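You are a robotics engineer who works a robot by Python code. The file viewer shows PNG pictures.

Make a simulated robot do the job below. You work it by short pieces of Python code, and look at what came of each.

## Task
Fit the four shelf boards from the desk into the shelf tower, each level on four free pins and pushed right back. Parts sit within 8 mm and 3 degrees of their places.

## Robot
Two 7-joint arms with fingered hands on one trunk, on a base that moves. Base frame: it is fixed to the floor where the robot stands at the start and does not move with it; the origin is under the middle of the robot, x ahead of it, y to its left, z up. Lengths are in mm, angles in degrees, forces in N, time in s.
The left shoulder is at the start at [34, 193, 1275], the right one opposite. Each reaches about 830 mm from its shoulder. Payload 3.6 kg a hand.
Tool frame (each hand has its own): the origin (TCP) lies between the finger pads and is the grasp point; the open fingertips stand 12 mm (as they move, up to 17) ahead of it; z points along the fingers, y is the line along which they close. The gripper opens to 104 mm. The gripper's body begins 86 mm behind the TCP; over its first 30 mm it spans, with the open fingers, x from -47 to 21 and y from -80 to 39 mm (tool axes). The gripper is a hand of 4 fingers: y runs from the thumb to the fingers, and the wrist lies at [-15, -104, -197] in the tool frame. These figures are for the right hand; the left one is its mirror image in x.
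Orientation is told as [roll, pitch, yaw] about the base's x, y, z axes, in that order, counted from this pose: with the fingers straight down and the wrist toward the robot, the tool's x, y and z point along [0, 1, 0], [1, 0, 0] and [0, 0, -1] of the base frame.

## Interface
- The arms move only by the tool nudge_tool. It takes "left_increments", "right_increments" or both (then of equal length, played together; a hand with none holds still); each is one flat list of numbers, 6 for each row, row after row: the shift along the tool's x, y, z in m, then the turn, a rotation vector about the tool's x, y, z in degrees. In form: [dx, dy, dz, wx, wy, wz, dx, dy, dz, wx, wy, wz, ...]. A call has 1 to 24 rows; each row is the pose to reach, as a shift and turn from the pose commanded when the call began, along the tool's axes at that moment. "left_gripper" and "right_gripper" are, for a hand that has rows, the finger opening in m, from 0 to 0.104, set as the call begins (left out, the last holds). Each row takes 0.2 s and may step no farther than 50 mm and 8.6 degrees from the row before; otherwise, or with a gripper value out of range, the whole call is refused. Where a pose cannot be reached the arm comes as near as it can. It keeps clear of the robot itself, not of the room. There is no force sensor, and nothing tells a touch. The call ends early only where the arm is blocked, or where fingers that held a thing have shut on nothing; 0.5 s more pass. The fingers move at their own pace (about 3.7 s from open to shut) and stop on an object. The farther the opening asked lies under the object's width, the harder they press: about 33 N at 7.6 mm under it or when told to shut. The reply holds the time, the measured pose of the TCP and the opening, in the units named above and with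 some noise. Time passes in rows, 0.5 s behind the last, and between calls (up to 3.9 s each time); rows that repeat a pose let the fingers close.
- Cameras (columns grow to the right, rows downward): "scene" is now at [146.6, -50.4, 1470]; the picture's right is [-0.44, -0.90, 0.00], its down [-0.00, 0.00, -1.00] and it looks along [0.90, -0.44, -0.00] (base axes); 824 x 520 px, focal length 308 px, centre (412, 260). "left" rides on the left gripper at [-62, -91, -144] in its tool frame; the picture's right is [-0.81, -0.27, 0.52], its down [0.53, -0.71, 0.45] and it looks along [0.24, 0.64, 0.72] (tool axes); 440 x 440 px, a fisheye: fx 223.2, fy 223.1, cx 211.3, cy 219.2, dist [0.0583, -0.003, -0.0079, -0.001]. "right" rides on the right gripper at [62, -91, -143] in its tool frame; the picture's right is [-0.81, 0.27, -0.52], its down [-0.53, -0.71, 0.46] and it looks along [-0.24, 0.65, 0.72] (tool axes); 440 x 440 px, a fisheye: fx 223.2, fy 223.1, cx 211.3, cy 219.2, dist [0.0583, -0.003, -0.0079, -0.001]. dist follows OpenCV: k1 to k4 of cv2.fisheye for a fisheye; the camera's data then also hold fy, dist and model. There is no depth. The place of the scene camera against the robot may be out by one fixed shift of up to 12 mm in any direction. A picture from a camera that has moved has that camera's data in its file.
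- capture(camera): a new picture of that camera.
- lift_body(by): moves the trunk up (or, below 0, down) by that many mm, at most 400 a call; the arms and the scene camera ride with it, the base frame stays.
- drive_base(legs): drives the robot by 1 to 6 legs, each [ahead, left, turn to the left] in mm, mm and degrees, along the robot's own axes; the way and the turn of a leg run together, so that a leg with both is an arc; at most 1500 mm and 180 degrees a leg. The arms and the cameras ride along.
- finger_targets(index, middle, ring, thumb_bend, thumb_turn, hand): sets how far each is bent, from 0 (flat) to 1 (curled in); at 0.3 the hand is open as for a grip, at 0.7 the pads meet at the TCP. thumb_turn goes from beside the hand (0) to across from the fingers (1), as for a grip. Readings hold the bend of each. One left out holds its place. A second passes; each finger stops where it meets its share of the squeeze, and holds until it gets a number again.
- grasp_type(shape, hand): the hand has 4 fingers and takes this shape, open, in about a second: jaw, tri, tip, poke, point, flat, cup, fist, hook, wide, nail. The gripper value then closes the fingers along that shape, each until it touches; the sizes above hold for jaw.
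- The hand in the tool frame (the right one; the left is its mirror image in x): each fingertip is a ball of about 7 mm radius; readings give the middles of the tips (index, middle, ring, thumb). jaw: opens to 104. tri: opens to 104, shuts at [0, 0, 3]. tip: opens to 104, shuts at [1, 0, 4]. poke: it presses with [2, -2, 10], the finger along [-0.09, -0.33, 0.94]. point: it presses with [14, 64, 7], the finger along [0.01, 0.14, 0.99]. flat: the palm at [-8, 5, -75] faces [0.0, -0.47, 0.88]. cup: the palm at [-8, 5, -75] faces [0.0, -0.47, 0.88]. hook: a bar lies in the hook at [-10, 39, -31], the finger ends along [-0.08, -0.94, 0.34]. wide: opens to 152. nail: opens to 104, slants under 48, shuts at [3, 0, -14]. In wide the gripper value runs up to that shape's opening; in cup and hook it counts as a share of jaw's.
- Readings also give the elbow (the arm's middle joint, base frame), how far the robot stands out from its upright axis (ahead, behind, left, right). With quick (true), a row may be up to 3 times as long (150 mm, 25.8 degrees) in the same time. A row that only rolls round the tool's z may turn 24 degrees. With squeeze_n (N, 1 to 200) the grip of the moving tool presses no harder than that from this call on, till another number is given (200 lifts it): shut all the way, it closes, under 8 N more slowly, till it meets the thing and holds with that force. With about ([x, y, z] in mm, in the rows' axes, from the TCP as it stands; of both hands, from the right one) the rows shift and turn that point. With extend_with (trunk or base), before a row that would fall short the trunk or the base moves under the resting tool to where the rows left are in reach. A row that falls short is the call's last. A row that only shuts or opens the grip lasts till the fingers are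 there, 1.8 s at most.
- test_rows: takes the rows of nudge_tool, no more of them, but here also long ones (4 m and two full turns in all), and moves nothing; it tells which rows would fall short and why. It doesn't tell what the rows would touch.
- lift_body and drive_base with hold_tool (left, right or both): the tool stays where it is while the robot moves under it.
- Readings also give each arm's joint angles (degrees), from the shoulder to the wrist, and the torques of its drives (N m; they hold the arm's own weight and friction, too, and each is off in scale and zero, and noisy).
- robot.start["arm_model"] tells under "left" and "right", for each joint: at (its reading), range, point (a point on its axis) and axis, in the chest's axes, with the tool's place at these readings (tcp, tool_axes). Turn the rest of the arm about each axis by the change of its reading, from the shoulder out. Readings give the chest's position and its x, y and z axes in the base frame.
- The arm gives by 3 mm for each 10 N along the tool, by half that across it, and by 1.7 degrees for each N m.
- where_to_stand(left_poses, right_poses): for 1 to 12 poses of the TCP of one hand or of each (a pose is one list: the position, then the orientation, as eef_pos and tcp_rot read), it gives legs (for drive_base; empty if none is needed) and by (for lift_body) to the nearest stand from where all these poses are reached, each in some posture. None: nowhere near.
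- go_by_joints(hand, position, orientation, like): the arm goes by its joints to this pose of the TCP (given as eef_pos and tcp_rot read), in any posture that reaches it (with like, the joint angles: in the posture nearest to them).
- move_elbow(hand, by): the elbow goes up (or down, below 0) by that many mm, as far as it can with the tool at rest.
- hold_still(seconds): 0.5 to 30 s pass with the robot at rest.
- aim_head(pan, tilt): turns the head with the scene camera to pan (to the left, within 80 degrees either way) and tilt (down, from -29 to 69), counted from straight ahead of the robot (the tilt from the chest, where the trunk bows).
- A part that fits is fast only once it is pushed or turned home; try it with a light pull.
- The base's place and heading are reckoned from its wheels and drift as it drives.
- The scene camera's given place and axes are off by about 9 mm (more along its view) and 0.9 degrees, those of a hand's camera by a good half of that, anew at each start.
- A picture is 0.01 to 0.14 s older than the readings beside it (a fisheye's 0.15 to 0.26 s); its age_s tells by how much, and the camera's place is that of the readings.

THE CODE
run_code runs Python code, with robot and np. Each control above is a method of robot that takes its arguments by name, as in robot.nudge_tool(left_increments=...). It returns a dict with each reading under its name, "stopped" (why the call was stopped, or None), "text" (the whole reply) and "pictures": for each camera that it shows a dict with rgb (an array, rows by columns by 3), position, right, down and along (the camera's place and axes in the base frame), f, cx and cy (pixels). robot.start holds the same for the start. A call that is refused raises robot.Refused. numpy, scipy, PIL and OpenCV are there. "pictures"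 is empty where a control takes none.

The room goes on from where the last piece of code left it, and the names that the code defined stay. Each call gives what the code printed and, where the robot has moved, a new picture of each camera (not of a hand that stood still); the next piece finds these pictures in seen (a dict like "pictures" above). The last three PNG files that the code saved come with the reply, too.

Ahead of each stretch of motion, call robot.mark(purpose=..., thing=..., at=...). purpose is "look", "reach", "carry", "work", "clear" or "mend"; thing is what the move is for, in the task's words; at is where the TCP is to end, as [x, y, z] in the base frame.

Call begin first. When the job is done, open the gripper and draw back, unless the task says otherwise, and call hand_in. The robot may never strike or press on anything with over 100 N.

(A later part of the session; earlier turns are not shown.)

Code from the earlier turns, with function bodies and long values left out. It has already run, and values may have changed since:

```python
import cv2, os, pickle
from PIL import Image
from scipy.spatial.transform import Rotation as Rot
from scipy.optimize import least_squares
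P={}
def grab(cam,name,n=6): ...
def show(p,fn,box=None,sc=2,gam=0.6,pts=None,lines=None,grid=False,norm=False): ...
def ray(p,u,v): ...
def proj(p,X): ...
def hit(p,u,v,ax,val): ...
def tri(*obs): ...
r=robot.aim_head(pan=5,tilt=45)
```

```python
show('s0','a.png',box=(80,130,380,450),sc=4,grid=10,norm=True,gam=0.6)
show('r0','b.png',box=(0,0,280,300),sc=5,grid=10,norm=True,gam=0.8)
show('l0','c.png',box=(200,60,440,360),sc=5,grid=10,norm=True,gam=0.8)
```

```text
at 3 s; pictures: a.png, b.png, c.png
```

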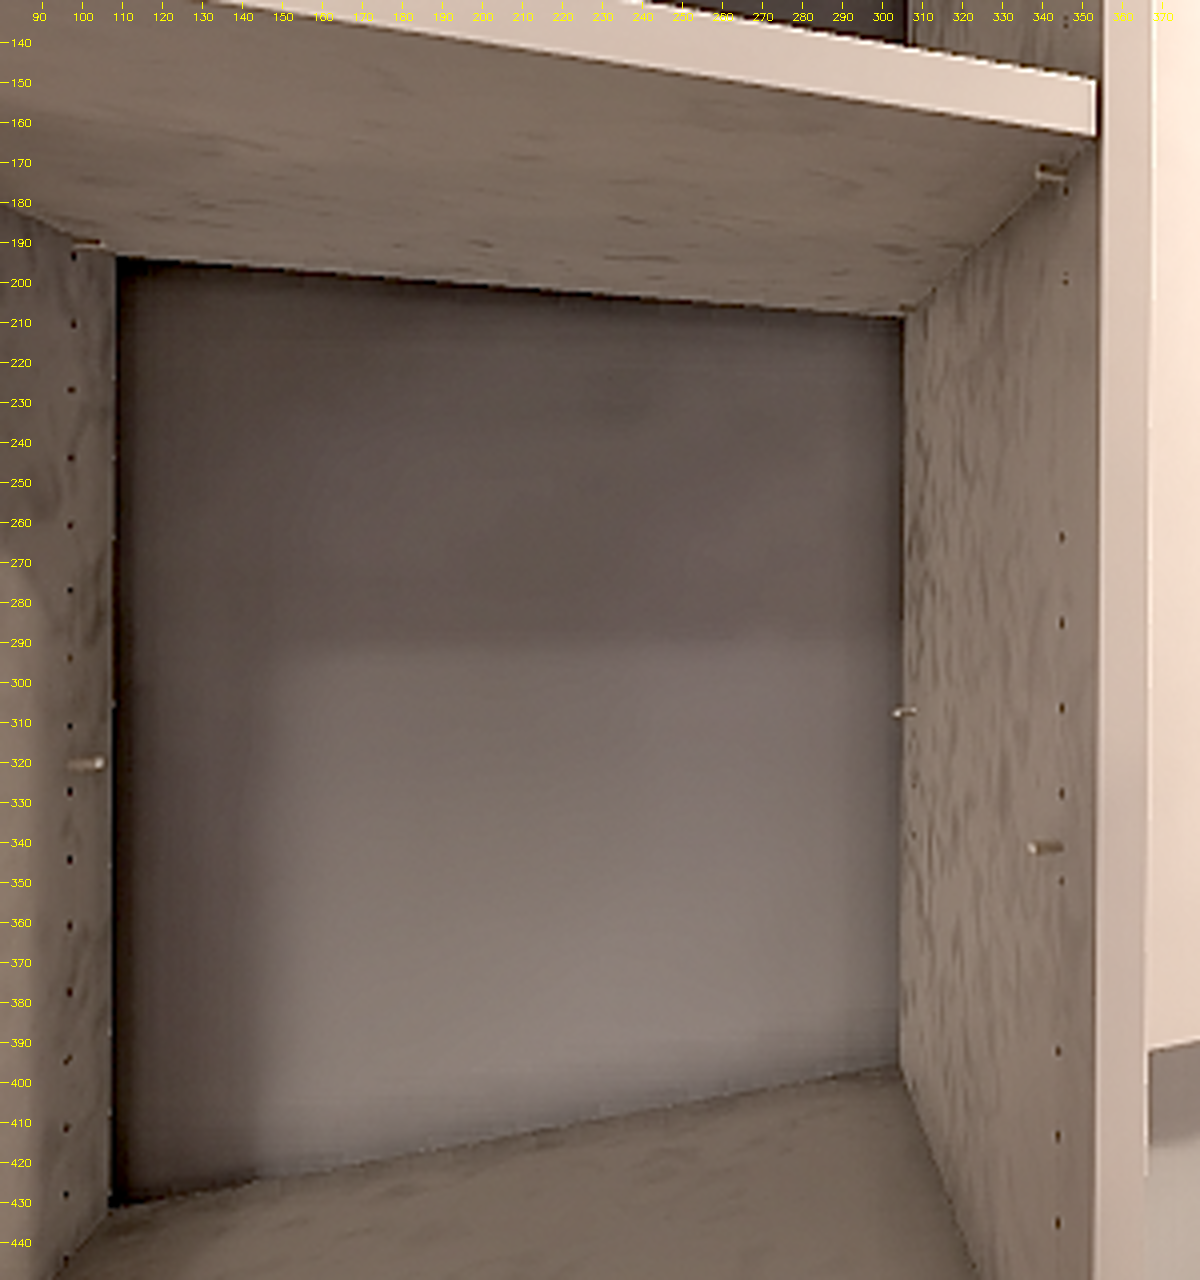

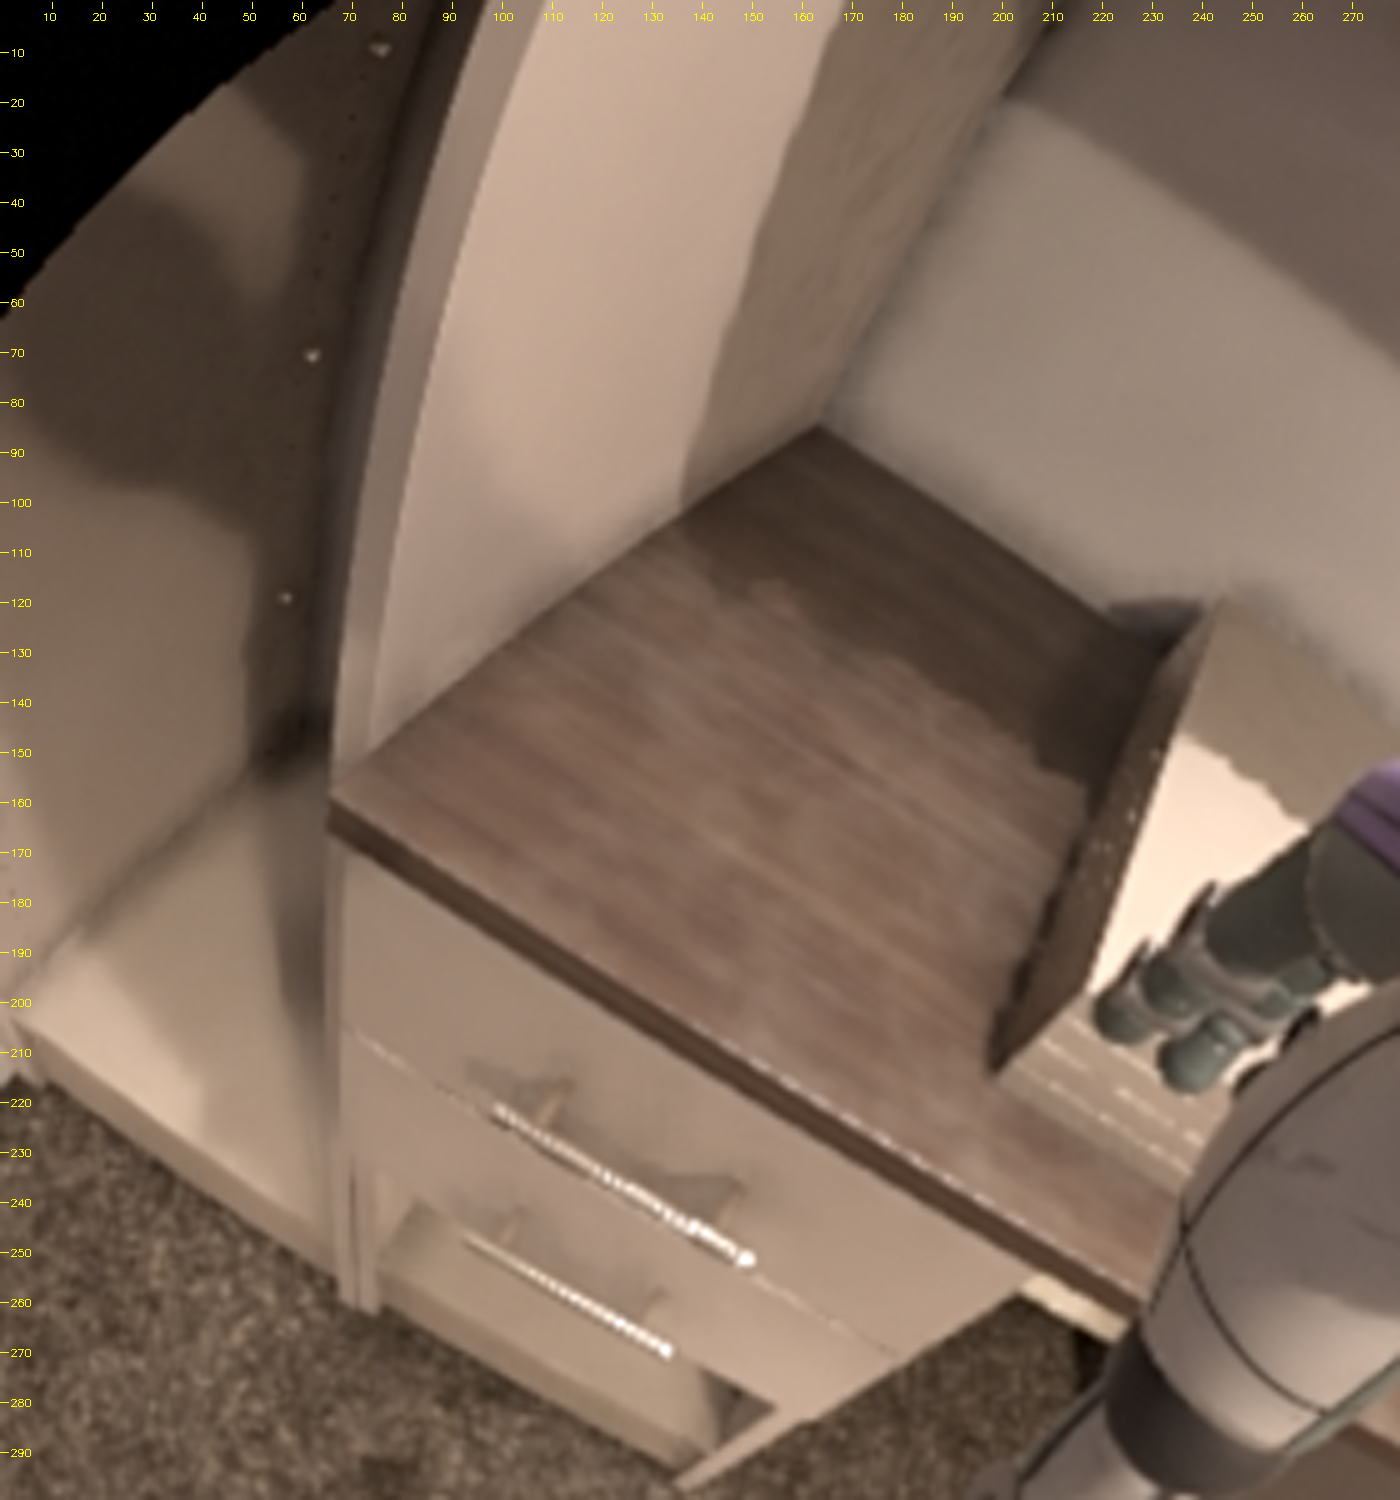

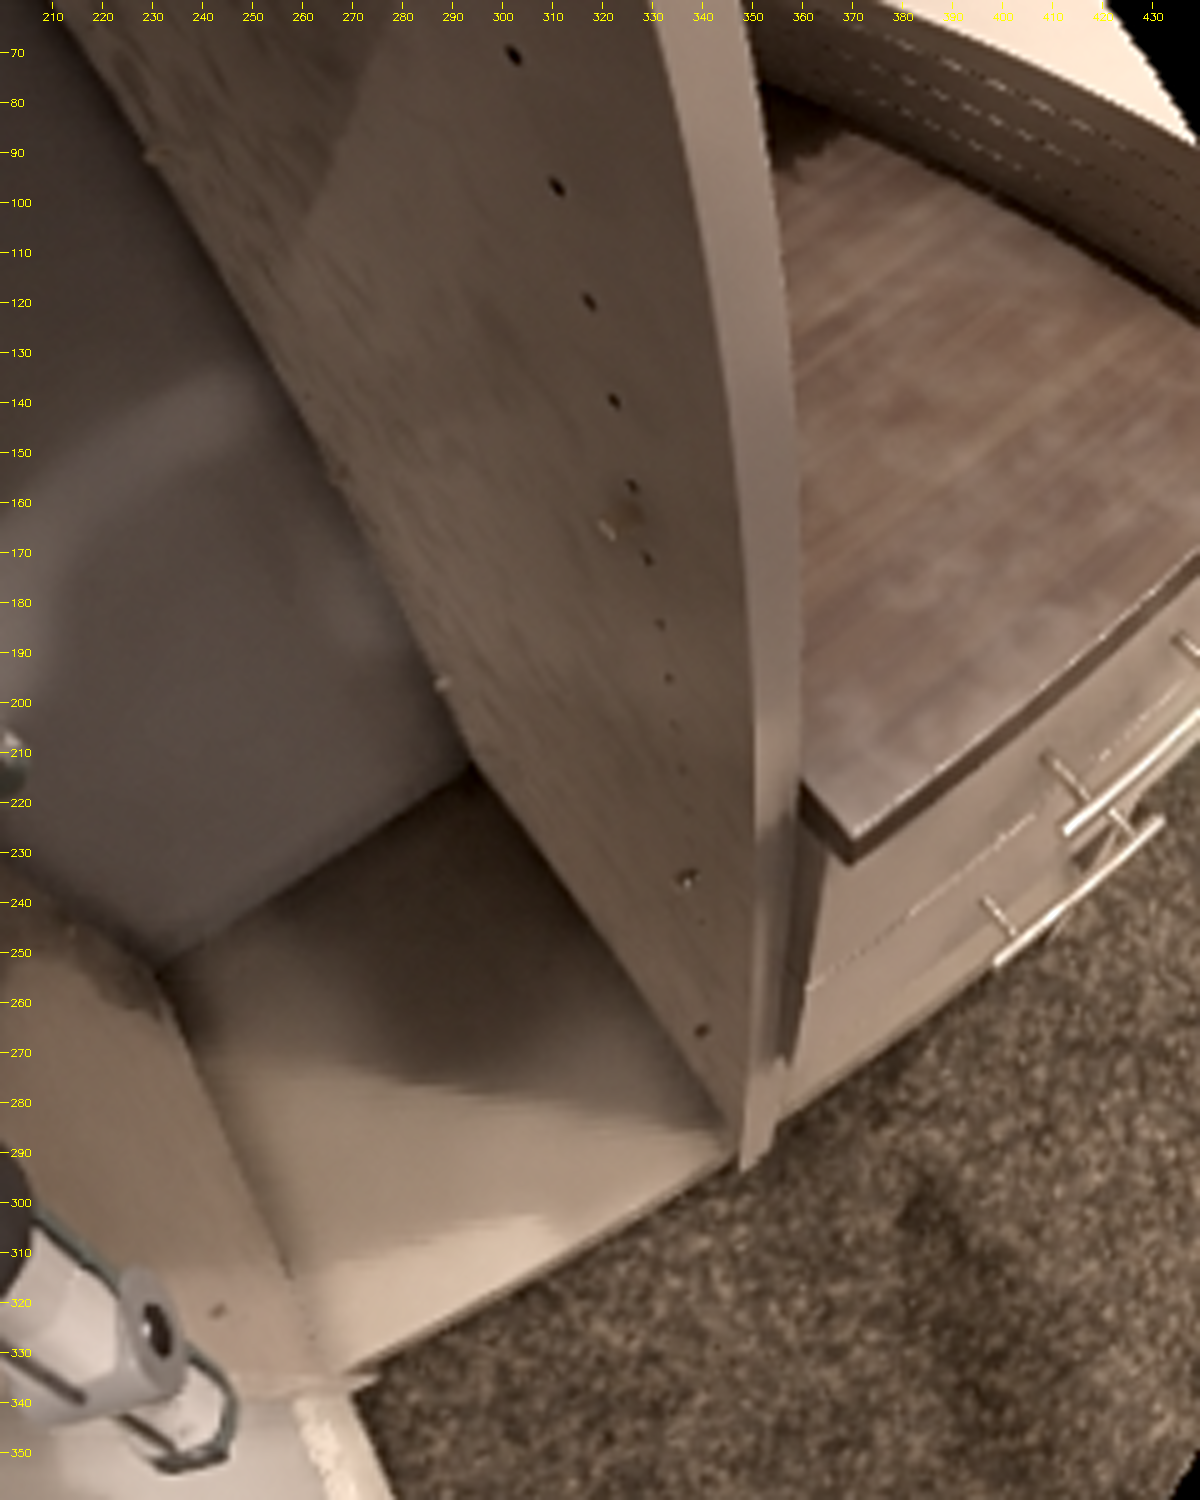

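```python
M0=dict(psi=0,xf=560,xb=980,yR=-160,yL=250,t=18,zf=1090,zb=80,xp1=600,xp2=930,z1=320,z2=570,z3=820,z4=1330,z5=1600,pl=12,xd=523,zd=755,
 sx0=595,sy0=-470,sw=410,sd=380,sh=72,spsi=0,h0=1460,hp=32,xs0=570,xs1=970,zs=1605,bt=18,xff=570,xw=1000,yd=-180,zc=1250,xc=540,ydR=-1200,dt=22)
OBS=[]
def O(expr,**kw):
    for k,v in kw.items(): OBS.append((k,expr,v))
O('xf,yR,0',s1=(366.5,507),s2=(460,433),l0=(347.7,293.5),r0=(67.7,260))
O('xf,yR-t,0',s1=(373.5,502),s2=(467.5,432.5),l0=(353.5,290))
O('xf,yL,0',s2=(365.3,425),l0=(275,335.5))
O('xb,yR,zb',s1=(313.5,393.5),s2=(459.3,320),l0=(294,212.5))
O('xb,yL,zb',s1=(215,448),s2=(379,315),l0=(231,254))
O('xb,yR,zf',s0=(304.5,396),s1=(250,185),s2=(502.5,109.5))
O('xb,yL,zf',s0=(106.7,431.5),s1=(42,225),s2=(353,104.5))
O('xff,yR,zf',s1=(314,265.5),s2=(540.5,210))
O('xff,yR,zf-t',s1=(316,274.5),s2=(537,220.3))
O('xp1,yR+pl/2,z1',s1=(349,452),s2=(470,383.7),l0=(339.7,265.7))
O('xp1,yR+pl/2,z2',s1=(338.3,407.3),s2=(482.3,344.7),l0=(337,235))
O('xp1,yR+pl/2,z3',s1=(323,343),s2=(501.3,286),l0=(324,163.3))
O('xp1,yR+pl/2,z4',s0=(341,341.3),s1=(265.5,101),s2=(592,11.5))
O('xp1,yR+pl/2,z5',s0=(342,173.3))
O('xp2,yR+pl/2,z1',s1=(308.3,372.8),l0=(288.3,196))
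O('xp2,yR+pl/2,z2',s1=(294.2,326.8),l0=(267.3,154.5))
O('xp2,yR+pl/2,z3',l0=(230.5,90))
O('xp2,yR+pl/2,z4',s0=(305.5,307.5),s1=(218.3,79))
O('xp2,yL-pl/2,z4',s0=(101,320.5))
O('xp2,yL-pl/2,z5',s0=(101.7,190.5))
O('xp1,yL-pl/2,z1',s2=(358,375.5),l0=(243.3,321.7))
O('xp1,yL-pl/2,z2',s2=(347.7,335.5),s1=(166.7,511.3))
O('xp1,yL-pl/2,z4',s2=(261.5,5.5))
O('xp2,yL-pl,z1',r0=(57,119))
O('xp2,yL-pl,z2',r0=(62,70.7))
O('xp2,yL-pl,z3',r0=(75.7,9.3))
O('xp1,yR,h0',s0=(345,263.7));O('xp1,yR,h0-hp',s0=(345,285));O('xp1,yR,h0-2*hp',s0=(345,306.5),s1=(251,20));O('xp1,yR,h0-3*hp',s0=(345,328),s1=(259,53))
O('xp1,yR,h0-4*hp',s0=(345,349.7),s2=(592.3,26));O('xp1,yR,h0-5*hp',s2=(581,59));O('xp1,yR,h0-6*hp',s0=(344,392),s1=(278,136.5),s2=(571.3,88));O('xp1,yR,h0-7*hp',s0=(344,413.5),s2=(562.5,114));O('xp1,yR,h0-8*hp',s0=(344,435),s2=(554.5,137))
O('xp2,yL,h0',s0=(97,260.7));O('xp2,yL,h0+3*hp',s0=(98,210.5));O('xp2,yL,h0-4*hp',s0=(97,327.3));O('xp2,yL,h0-10*hp',s0=(96,428))
O('xd,yd,zd',s1=(355.3,393.3),s2=(505.7,344),l0=(370.3,227.5),r0=(65.5,159))
O('xd,yd,zd-dt',s1=(356,399),s2=(504.5,349),l0=(369.5,233),r0=(65.5,166))
O('xw,yR-t,zd',r0=(163.3,84.5))
O('xw,ydR,zd',s1=(483.5,214),s0=(547,438),s2=(773,233))
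O('xs0,yR+1,zs',s0=(353.3,163.5));O('xs0,yR+1,zs+bt',s0=(353.3,149.5))
O('xs1,yL,zs',s0=(108.5,193.7));O('xs1,yR,zs',s0=(305.5,208.7))
O('S(0,0,0)',s1=(438.7,321.7),s2=(629,330),r0=(198,215.5))
O('S(0,0,sh)',s1=(440.5,302.3),s2=(646.5,312.5))
O('S(sd,0,sh)',s0=(413,469),s1=(369,242),s2=(587,210),r0=(244.5,118.5))
O('S(sd,-sw,sh)',s0=(517,432),s1=(458.5,210.3),s2=(733,215))
O('S(0,-sw,sh)',s0=(631.5,506.5),s1=(537,250.3))
O('xc,yR-t,zc',s1=(309.5,168),s2=(597,105),s0=(366.5,392.5))
CAMOF=lambda n:{'s':'scene','l':'left','r':'right'}[n[0]]
CAL={c:np.zeros(6) for c in['scene','left','right']}; CAL['shift']=np.zeros(3)
def corr(p,c,cal=None):
    cal=cal or CAL
    if isinstance(p,str): p=P[p]
    q=dict(p); R=np.array([p['right'],p['down'],p['along']]).T; u,_,vt=np.linalg.svd(R); R=u@vt
    e=cal[c]; q['position']=np.array(p['position'])+R@e[3:]+(cal['shift'] if c=='scene' else 0)
    R=R@Rot.from_rotvec(np.radians(e[:3])).as_matrix(); q['right'],q['down'],q['along']=R.T; return q
def Rz(a): return Rot.from_euler('z',a,degrees=True).as_matrix()
def ev(expr,m):
    d=dict(m); d['S']=lambda a,b,c: np.array([m['sx0'],m['sy0'],m['zd']])+Rz(m['spsi'])@[a,b,c]
    return Rz(m['psi'])@np.array(eval(expr,d),float)
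keys=list(M0)
def unpack(x):
    m=dict(zip(keys,x)); y=x[len(keys):]
    return m,dict(scene=y[:6],left=y[6:12],right=y[12:18],shift=y[18:21])
def res(x):
    m,cal=unpack(x); cams={n:corr(n,CAMOF(n),cal) for n in set(o[0] for o in OBS)}
    r=[(proj(cams[n],ev(e,m))[0]-uv)/0.5 for n,e,uv in OBS]
    r+= [cal['scene']/[.6,.6,.6,4,4,7],cal['left']/[.35,.35,.35,3,3,4],cal['right']/[.35,.35,.35,3,3,4],cal['shift']/5]
    return np.concatenate(r)
x0=np.r_[[M0[k] for k in keys],np.zeros(21)]
sol=least_squares(res,x0,loss='soft_l1',f_scale=2); M,CAL=unpack(sol.x)
sd_=np.sqrt(np.diag(np.linalg.pinv(sol.jac.T@sol.jac)))
print({k:(round(M[k],1),round(s,1)) for k,s in zip(keys,sd_)}); print(CAL)
rr=res(sol.x)[:2*len(OBS)].reshape(-1,2)*.5
print(np.sqrt((rr**2).mean()))
for o,r_ in zip(OBS,rr):
    if np.abs(r_).max()>1.2: print(o,r_)
```

```text
{'psi': (np.float64(1.2), np.float64(0.1)), 'xf': (np.float64(542.7), np.float64(3.1)), 'xb': (np.float64(996.7), np.float64(4.7)), 'yR': (np.float64(-175.8), np.float64(2.7)), 'yL': (np.float64(218.4), np.float64(3.2)), 't': (np.float64(24.8), np.float64(1.0)), 'zf': (np.float64(1105.8), np.float64(2.7)), 'zb': (np.float64(139.4), np.float64(5.8)), 'xp1': (np.float64(592.8), np.float64(3.3)), 'xp2': (np.float64(945.5), np.float64(4.3)), 'z1': (np.float64(355.9), np.float64(4.6)), 'z2': (np.float64(614.0), np.float64(3.5)), 'z3': (np.float64(870.4), np.float64(2.8)), 'z4': (np.float64(1347.9), np.float64(2.9)), 'z5': (np.float64(1602.9), np.float64(3.6)), 'pl': (np.float64(10.9), np.float64(0.6)), 'xd': (np.float64(517.6), np.float64(3.1)), 'zd': (np.float64(752.5), np.float64(3.5)), 'sx0': (np.float64(575.9), np.float64(3.4)), 'sy0': (np.float64(-496.3), np.float64(3.0)), 'sw': (np.float64(441.7), np.float64(2.9)), 'sd': (np.float64(390.3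), np.float64(2.5)), 'sh': (np.float64(76.2), np.float64(1.4)), 'spsi': (np.float64(0.6), np.float64(0.1)), 'h0': (np.float64(1466.4), np.float64(3.2)), 'hp': (np.float64(32.7), np.float64(0.2)), 'xs0': (np.float64(549.8), np.float64(3.6)), 'xs1': (np.float64(995.8), np.float64(5.0)), 'zs': (np.float64(1606.4), np.float64(3.6)), 'bt': (np.float64(19.5), np.float64(0.9)), 'xff': (np.float64(551.8), np.float64(3.4)), 'xw': (np.float64(987.8), np.float64(5.4)), 'yd': (np.float64(-196.4), np.float64(2.6)), 'zc': (np.float64(1262.2), np.float64(2.9)), 'xc': (np.float64(560.0), np.float64(4.1)), 'ydR': (np.float64(-1122.2), np.float64(6.2)), 'dt': (np.float64(23.0), np.float64(1.3))}
{'scene': array([  0.079,   0.104,  -0.448,  10.172,  -0.925, -11.11 ]), 'left': array([-0.151,  0.388,  0.553, -0.87 , -4.54 ,  7.086]), 'right': array([-0.644,  0.052,  0.041, -1.098,  7.876, -1.901]), 'shift': array([-1.041,  6.25 ,  2.219])}
3.550486429979468
('r0', 'xf,yR,0', (67.7, 260)) [ 0.066 -1.273]
('s2', 'xf,yR-t,0', (467.5, 432.5)) [-1.675  0.634]
('s1', 'xb,yL,zb', (215, 448)) [-0.385  1.346]
('s1', 'xff,yR,zf-t', (316, 274.5)) [0.11  1.713]
('s2', 'xff,yR,zf-t', (537, 220.3)) [-1.109  1.486]
('s1', 'xp1,yR,h0-2*hp', (251, 20)) [ 7.245 31.816]
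('s1', 'xp1,yR,h0-3*hp', (259, 53)) [ 6.391 29.732]
('s1', 'xp1,yR,h0-6*hp', (278, 136.5)) [ 5.249 23.495]
('s2', 'xc,yR-t,zc', (597, 105)) [-0.001 -1.951]
('s0', 'xc,yR-t,zc', (366.5, 392.5)) [ 0.187 10.469]
at 3 s; pictures: none, as the robot has not moved
```

```python
OBS=[o for o in OBS if not (o[0]=='s1' and 'h0' in o[1]) and 'xc' not in o[1]]
O('xp1,yR,h0-1*hp',s1=(251,20));O('xp1,yR,h0-2*hp',s1=(259,53));O('xp1,yR,h0-5*hp',s1=(278,136.5))
OBS=[(n,e.replace('zf-t','zf-bt'),uv) for n,e,uv in OBS]
sol=least_squares(res,sol.x,loss='soft_l1',f_scale=2); M,CAL=unpack(sol.x)
sd_=np.sqrt(np.diag(np.linalg.pinv(sol.jac.T@sol.jac)))
print(' '.join(f"{k}={M[k]:.1f}±{s:.1f}" for k,s in zip(keys,sd_))); print(CAL)
rr=res(sol.x)[:2*len(OBS)].reshape(-1,2)*.5
print(np.sqrt((rr**2).mean()))
for o,r_ in zip(OBS,rr):
    if np.abs(r_).max()>1.0: print(o,r_)
show('s1','a.png',box=(460,210,640,350),sc=8,grid=10)
show('s2','b.png',box=(700,300,824,440),sc=8,grid=10)
show('r0','c.png',box=(170,130,440,380),sc=5,grid=10)
```

```text
code7:6: RuntimeWarning: invalid value encountered in sqrt
  sd_=np.sqrt(np.diag(np.linalg.pinv(sol.jac.T@sol.jac)))
psi=1.3±0.1 xf=543.2±3.1 xb=995.5±4.6 yR=-176.3±2.7 yL=216.9±3.1 t=28.6±1.3 zf=1105.8±2.7 zb=142.4±5.8 xp1=591.3±3.2 xp2=943.2±4.3 z1=360.3±4.6 z2=617.3±3.5 z3=872.4±2.8 z4=1347.9±2.9 z5=1601.4±3.6 pl=11.5±0.6 xd=516.7±3.0 zd=754.7±3.5 sx0=574.8±3.3 sy0=-495.5±3.0 sw=440.1±2.8 sd=388.9±2.5 sh=75.9±1.3 spsi=0.5±0.1 h0=1464.6±3.2 hp=32.5±0.2 xs0=549.8±3.5 xs1=994.0±5.0 zs=1605.2±3.6 bt=19.7±0.7 xff=549.5±3.3 xw=984.6±5.4 yd=-196.7±2.5 zc=28162.4±nan xc=33452.6±nan ydR=-1118.8±6.1 dt=23.0±1.3
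{'scene': array([  0.106,   0.051,  -0.481,   9.24 ,  -0.403, -12.066]), 'left': array([-0.142,  0.344,  0.455, -0.976, -4.28 ,  5.891]), 'right': array([-0.632,  0.06 ,  0.044, -1.265,  6.923, -2.595]), 'shift': array([-0.007,  4.546,  1.659])}
0.35928012804779086
('r0', 'xf,yR,0', (67.7, 260)) [ 0.212 -1.177]
('s1', 'xb,yL,zb', (215, 448)) [-0.36   1.382]
('s2', 'xd,yd,zd', (505.7, 344)) [ 1.182 -0.145]
at 3 s; pictures: a.png, b.png, c.png
```

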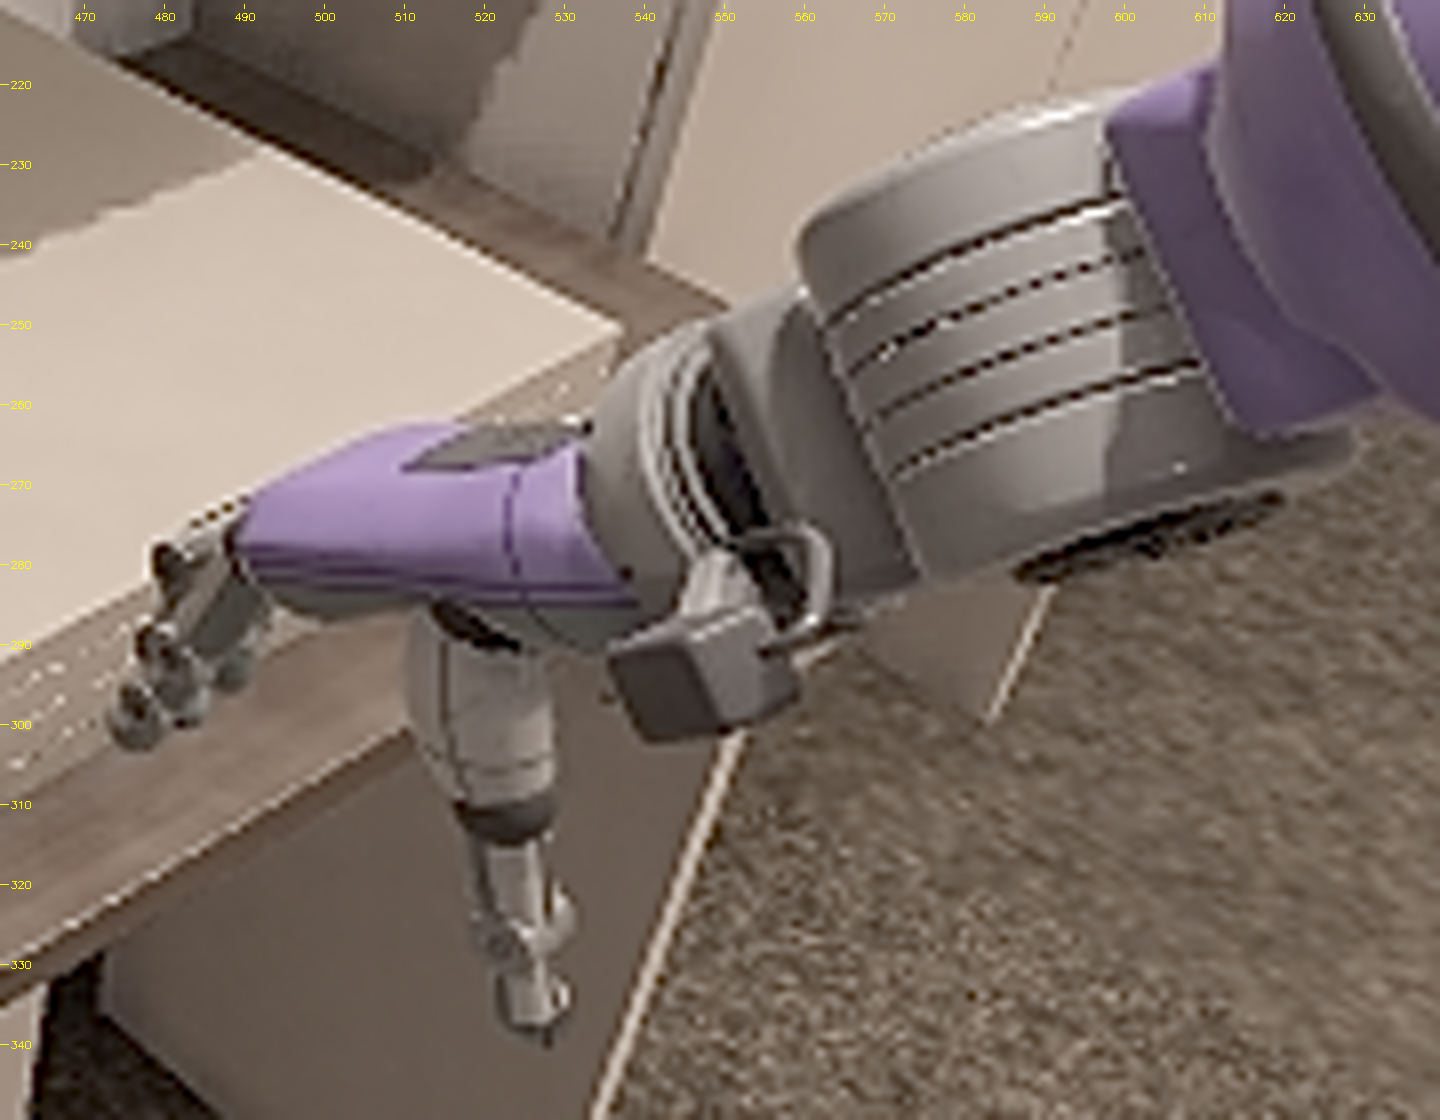

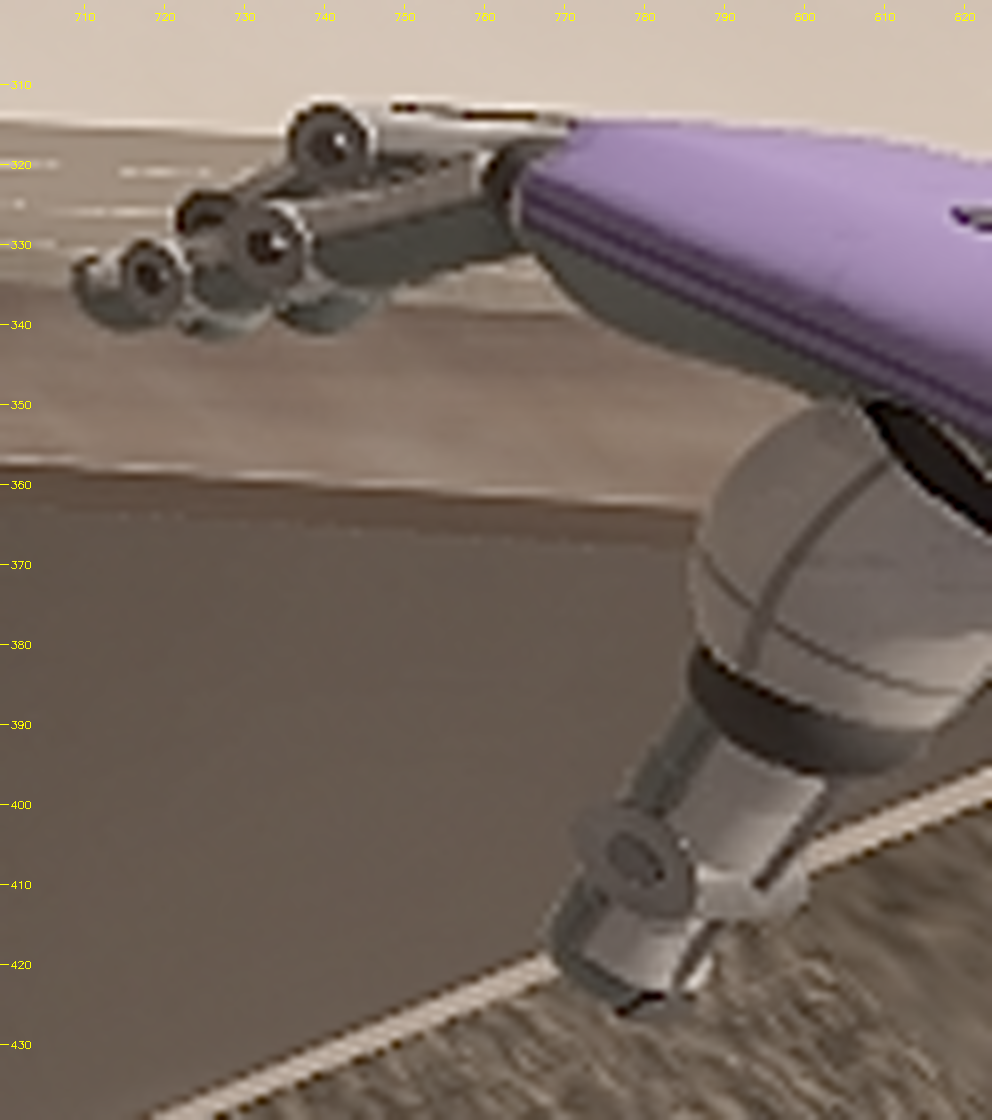

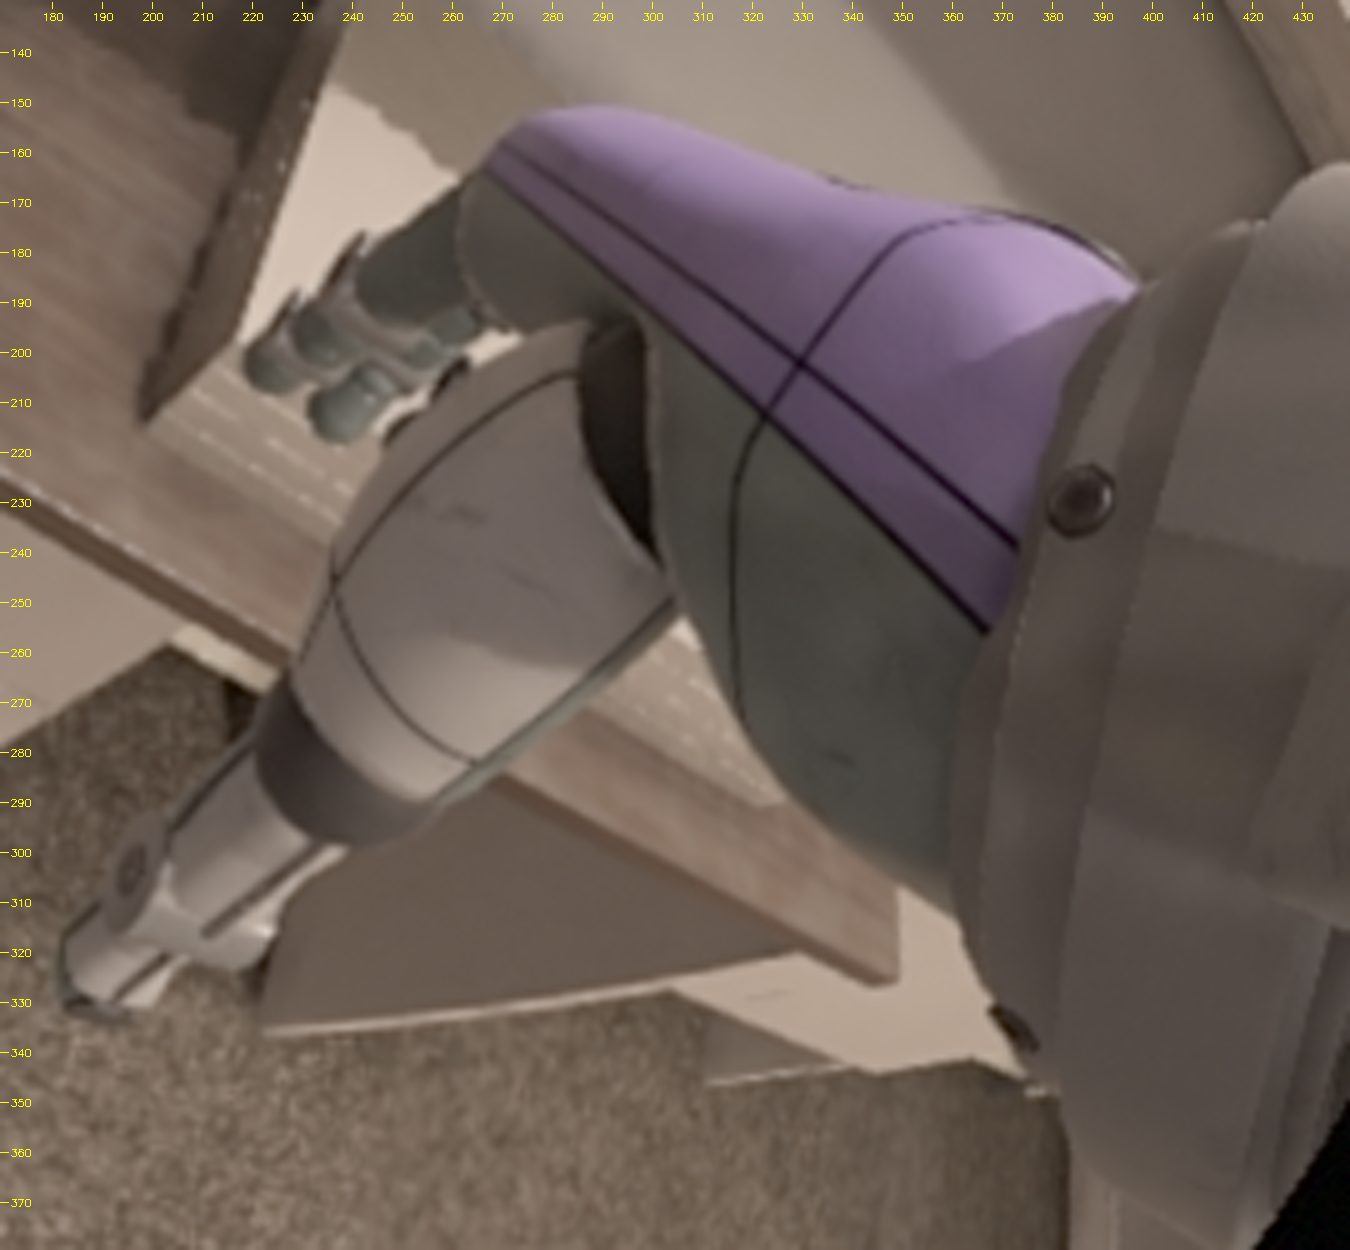

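```python
R0=np.array([[0,1,0],[1,0,0],[0,0,-1.]]).T
def RofE(e): return Rot.from_euler('xyz',e,degrees=True).as_matrix()@R0
def EofR(R): return Rot.from_matrix(R@R0.T).as_euler('xyz',degrees=True)
def pose(r,h): return np.array(r[h+'_eef_pos'],float),RofE(r[h+'_tcp_rot'])
LAST=r
st=robot.start
def tipw(r,h,i):
    p,R=pose(r,h); return p+R@np.array(r[h+'_fingertips'][i])
for n,h in [('s1','right'),('s2','right'),('r0','right'),('s1','left'),('s2','left'),('l0','left')]:
    print(n,h,proj(corr(n,CAMOF(n)),[tipw(st,h,i) for i in range(4)]).round(1).tolist(), 'raw',proj(P[n],[tipw(st,h,i) for i in (0,3)]).round(1).tolist())
p,R=pose(st,'right')
c1,c2,cr=corr('s1','scene'),corr('s2','scene'),corr('r0','right')
def intool(c,u,v,x):
    o,d=ray(c,u,v); o=R.T@(o-p); d=R.T@d; return (o+d*(x-o[0])/d[0]).round(0)
for nm,u,v,x in [('idx DIP',718,334,13),('idx PIP',732.5,330,13),('idx MCP',765,323,12),('mid PIP',740.5,317.5,-4),('mid DIP',726,327,-4),('thumb IP',779,407,10),('thumb MCP',798,385,5),('thumb base',816,354,10),('thumb tip',777,417,0),('idx tip',714.5,336,6),('thumb belly',786,371,0),('palm',780,340,0)]:
    print(nm,intool(c2,u,v,x))
AM=st['arm_model']
def fk(h,q,full=False):
    a=AM[h]; Rr=np.eye(3); t=np.zeros(3); pts=[];axs=[]
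    for i in range(7):
        pt=np.array(a['point'][i]); ax=np.array(a['axis'][i]); ax=ax/np.linalg.norm(ax)
        pts.append(Rr@pt+t); axs.append(Rr@ax)
        th=np.radians(q[i]-a['at'][i]); K=np.array([[0,-ax[2],ax[1]],[ax[2],0,-ax[0]],[-ax[1],ax[0],0]])
        Ri=np.eye(3)+np.sin(th)*K+(1-np.cos(th))*K@K
        t=t+Rr@(pt-Ri@pt); Rr=Rr@Ri
    pp=Rr@np.array(a['tcp'])+t; RR=Rr@np.array(a['tool_axes']).T
    return (pp,RR,np.array(pts),np.array(axs)) if full else (pp,RR)
def chest(r): return np.array(r['chest position']),np.array(r['chest axes']).T
for h in ['left','right']:
    cp,cR=chest(st); pp,RR,pts,axs=fk(h,st[h+'_joint angles'],True); print(cp+cR@pp,EofR(cR@RR))
    pp,RR,pts,axs=fk(h,np.zeros(7),True); print(pts.round(0),axs.round(2),pp,RR)
# surroundings
for nm,u,v,z in [('pillar skirting near corner',346,477,0),('pillar skirting far',356,425,0),('toy shelf corner',268,477,0)]:
    print(nm,hit(c2,u,v,2,z))
cl=corr('l0','left')
for nm,u,v,z in [('foot R',384,390,40),('foot L',340,412,40),('skirt',284,373,0),('toy',232,398,0)]: print(nm,hit(cl,u,v,2,z))
```

```text
s1 right [[476.0, 300.2], [481.9, 296.9], [488.4, 292.9], [524.1, 334.3]] raw [[480.9, 299.9], [531.2, 334.7]]
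s2 right [[714.4, 335.7], [726.2, 336.5], [740.3, 336.9], [775.6, 415.9]] raw [[727.1, 333.5], [793.5, 416.0]]
r0 right [[222.6, 199.9], [236.5, 209.6], [251.3, 217.5], [190.0, 317.0]] raw [[221.7, 209.3], [188.2, 330.0]]
s1 left [[234.3, 362.1], [223.0, 368.1], [209.9, 370.5], [244.2, 424.1]] raw [[233.6, 365.9], [244.1, 430.5]]
s2 left [[434.1, 262.5], [424.9, 262.7], [416.1, 259.5], [426.8, 313.6]] raw [[437.5, 260.8], [430.9, 313.1]]
l0 left [[200.0, 211.7], [186.9, 222.8], [170.0, 228.5], [237.1, 341.4]] raw [[200.7, 208.0], [235.2, 332.6]]
idx DIP [13. 53. -9.]
idx PIP [ 13.  45. -32.]
idx MCP [ 12.  30. -74.]
mid PIP [ -4.  64. -39.]
mid DIP [ -4.  65. -11.]
thumb IP [ 10. -55. -18.]
thumb MCP [  5. -41. -50.]
thumb base [ 10. -25. -94.]
thumb tip [  0. -60.   2.]
idx tip [ 6. 58.  4.]
thumb belly [  0. -21. -45.]
palm [  0.  11. -65.]
[488.147   3.709 980.824] [ 0.012  0.072 -0.006]
[[  20.  125.    0.]
 [  20.  193.    0.]
 [  20.  193.  -94.]
 [  49.  193. -312.]
 [  20.  193. -404.]
 [  20.  193. -600.]
 [  20.  193. -655.]] [[ 0. -1.  0.]
 [ 1.  0. -0.]
 [ 0.  0.  1.]
 [-0. -1.  0.]
 [-0.  0.  1.]
 [ 0. -1.  0.]
 [-0. -0.  1.]] [ -15.144  177.516 -820.276] [[-0.     0.799 -0.602]
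 [ 1.     0.    -0.   ]
 [ 0.    -0.602 -0.799]]
[ 372.762 -446.43   980.914] [ 0.049 -0.018 -0.07 ]
[[  20. -125.    0.]
 [  20. -193.    0.]
 [  20. -193.  -94.]
 [  49. -193. -312.]
 [  20. -193. -404.]
 [  20. -193. -600.]
 [  20. -193. -655.]] [[ 0. -1.  0.]
 [-1.  0. -0.]
 [ 0.  0. -1.]
 [-0. -1.  0.]
 [-0. -0. -1.]
 [-0. -1.  0.]
 [-0. -0. -1.]] [ -15.356 -177.595 -820.349] [[ 0.     0.799 -0.602]
 [ 1.    -0.     0.   ]
 [-0.    -0.602 -0.799]]
pillar skirting near corner [354.644 263.374   0.   ]
pillar skirting far [534.885 265.879   0.   ]
toy shelf corner [327.096 553.907   0.   ]
foot R [  87.116 -109.029   40.   ]
foot L [86.488 92.319 40.   ]
skirt [352.727 262.822   0.   ]
toy [317.657 563.405   0.   ]
at 3 s; pictures: none, as the robot has not moved
```

```python
def pr(r,hs=('left','right')):
    global LAST; LAST=r
    if r.get('stopped'): print('STOPPED',r['stopped'])
    for h in hs:
        print(h,r[h+'_eef_pos'],r[h+'_tcp_rot'],'w',r[h+'_width'],r[h+'_shape'],r[h+'_bend'],r[h+'_fingertips'])
        print('   q',r[h+'_joint angles'],'tau',r[h+'_joint torques'],'elb',r[h+'_elbow'])
    print('t',r['t'],'trunk',r['trunk travel left (down, up)'],'base',r['robot x, y, heading'],'chest',r['chest position'],r['chest axes'][0],'out',r['stands out'])
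    ex=[l for l in r['text'].split('\n') if l.split(':')[0] not in r]
    if ex: print('TEXT',ex)
robot.mark(purpose="reach",thing="top shelf board (shape the hand)",at=[372,-446,982])
r=robot.finger_targets(index=0,middle=0,ring=0,thumb_bend=1.0,hand='right'); pr(r,['right'])
grab('scene','s3');grab('right','r1'); P['s3']['st']=P['r1']['st']=r
show('s3','b.png',box=(660,280,824,440),sc=7,grid=10)
show('r1','c.png',box=(150,90,400,340),sc=5,grid=10)
```

```text
right [372.4, -446.5, 982.0] [0.0, 0.0, 0.0] w 34.1 fingers [0.16, 0.04, 0.0, 1.0, 0.66] [[9.7, 75.9, -6.3], [-11.0, 102.2, -15.4], [-31.9, 95.6, -21.2], [13.1, 35.9, -32.2]]
   q [7.0, 116.5, -35.3, 115.6, 37.1, -9.2, 74.8] tau [7.35, 11.86, 5.02, -2.05, -0.07, 0.28, 0.05] elb [78.7, -479.9, 1398.1]
t 4.1 trunk [-498.0, 38.0] base [1.1, 2.1, -0.0] chest [14.9, 0.3, 1280.5] [0.9627, 0.0, -0.2705] out [564.0, 260.0, 354.0, 561.0]
at 4 s; pictures: scene, right, b.png, c.png
```

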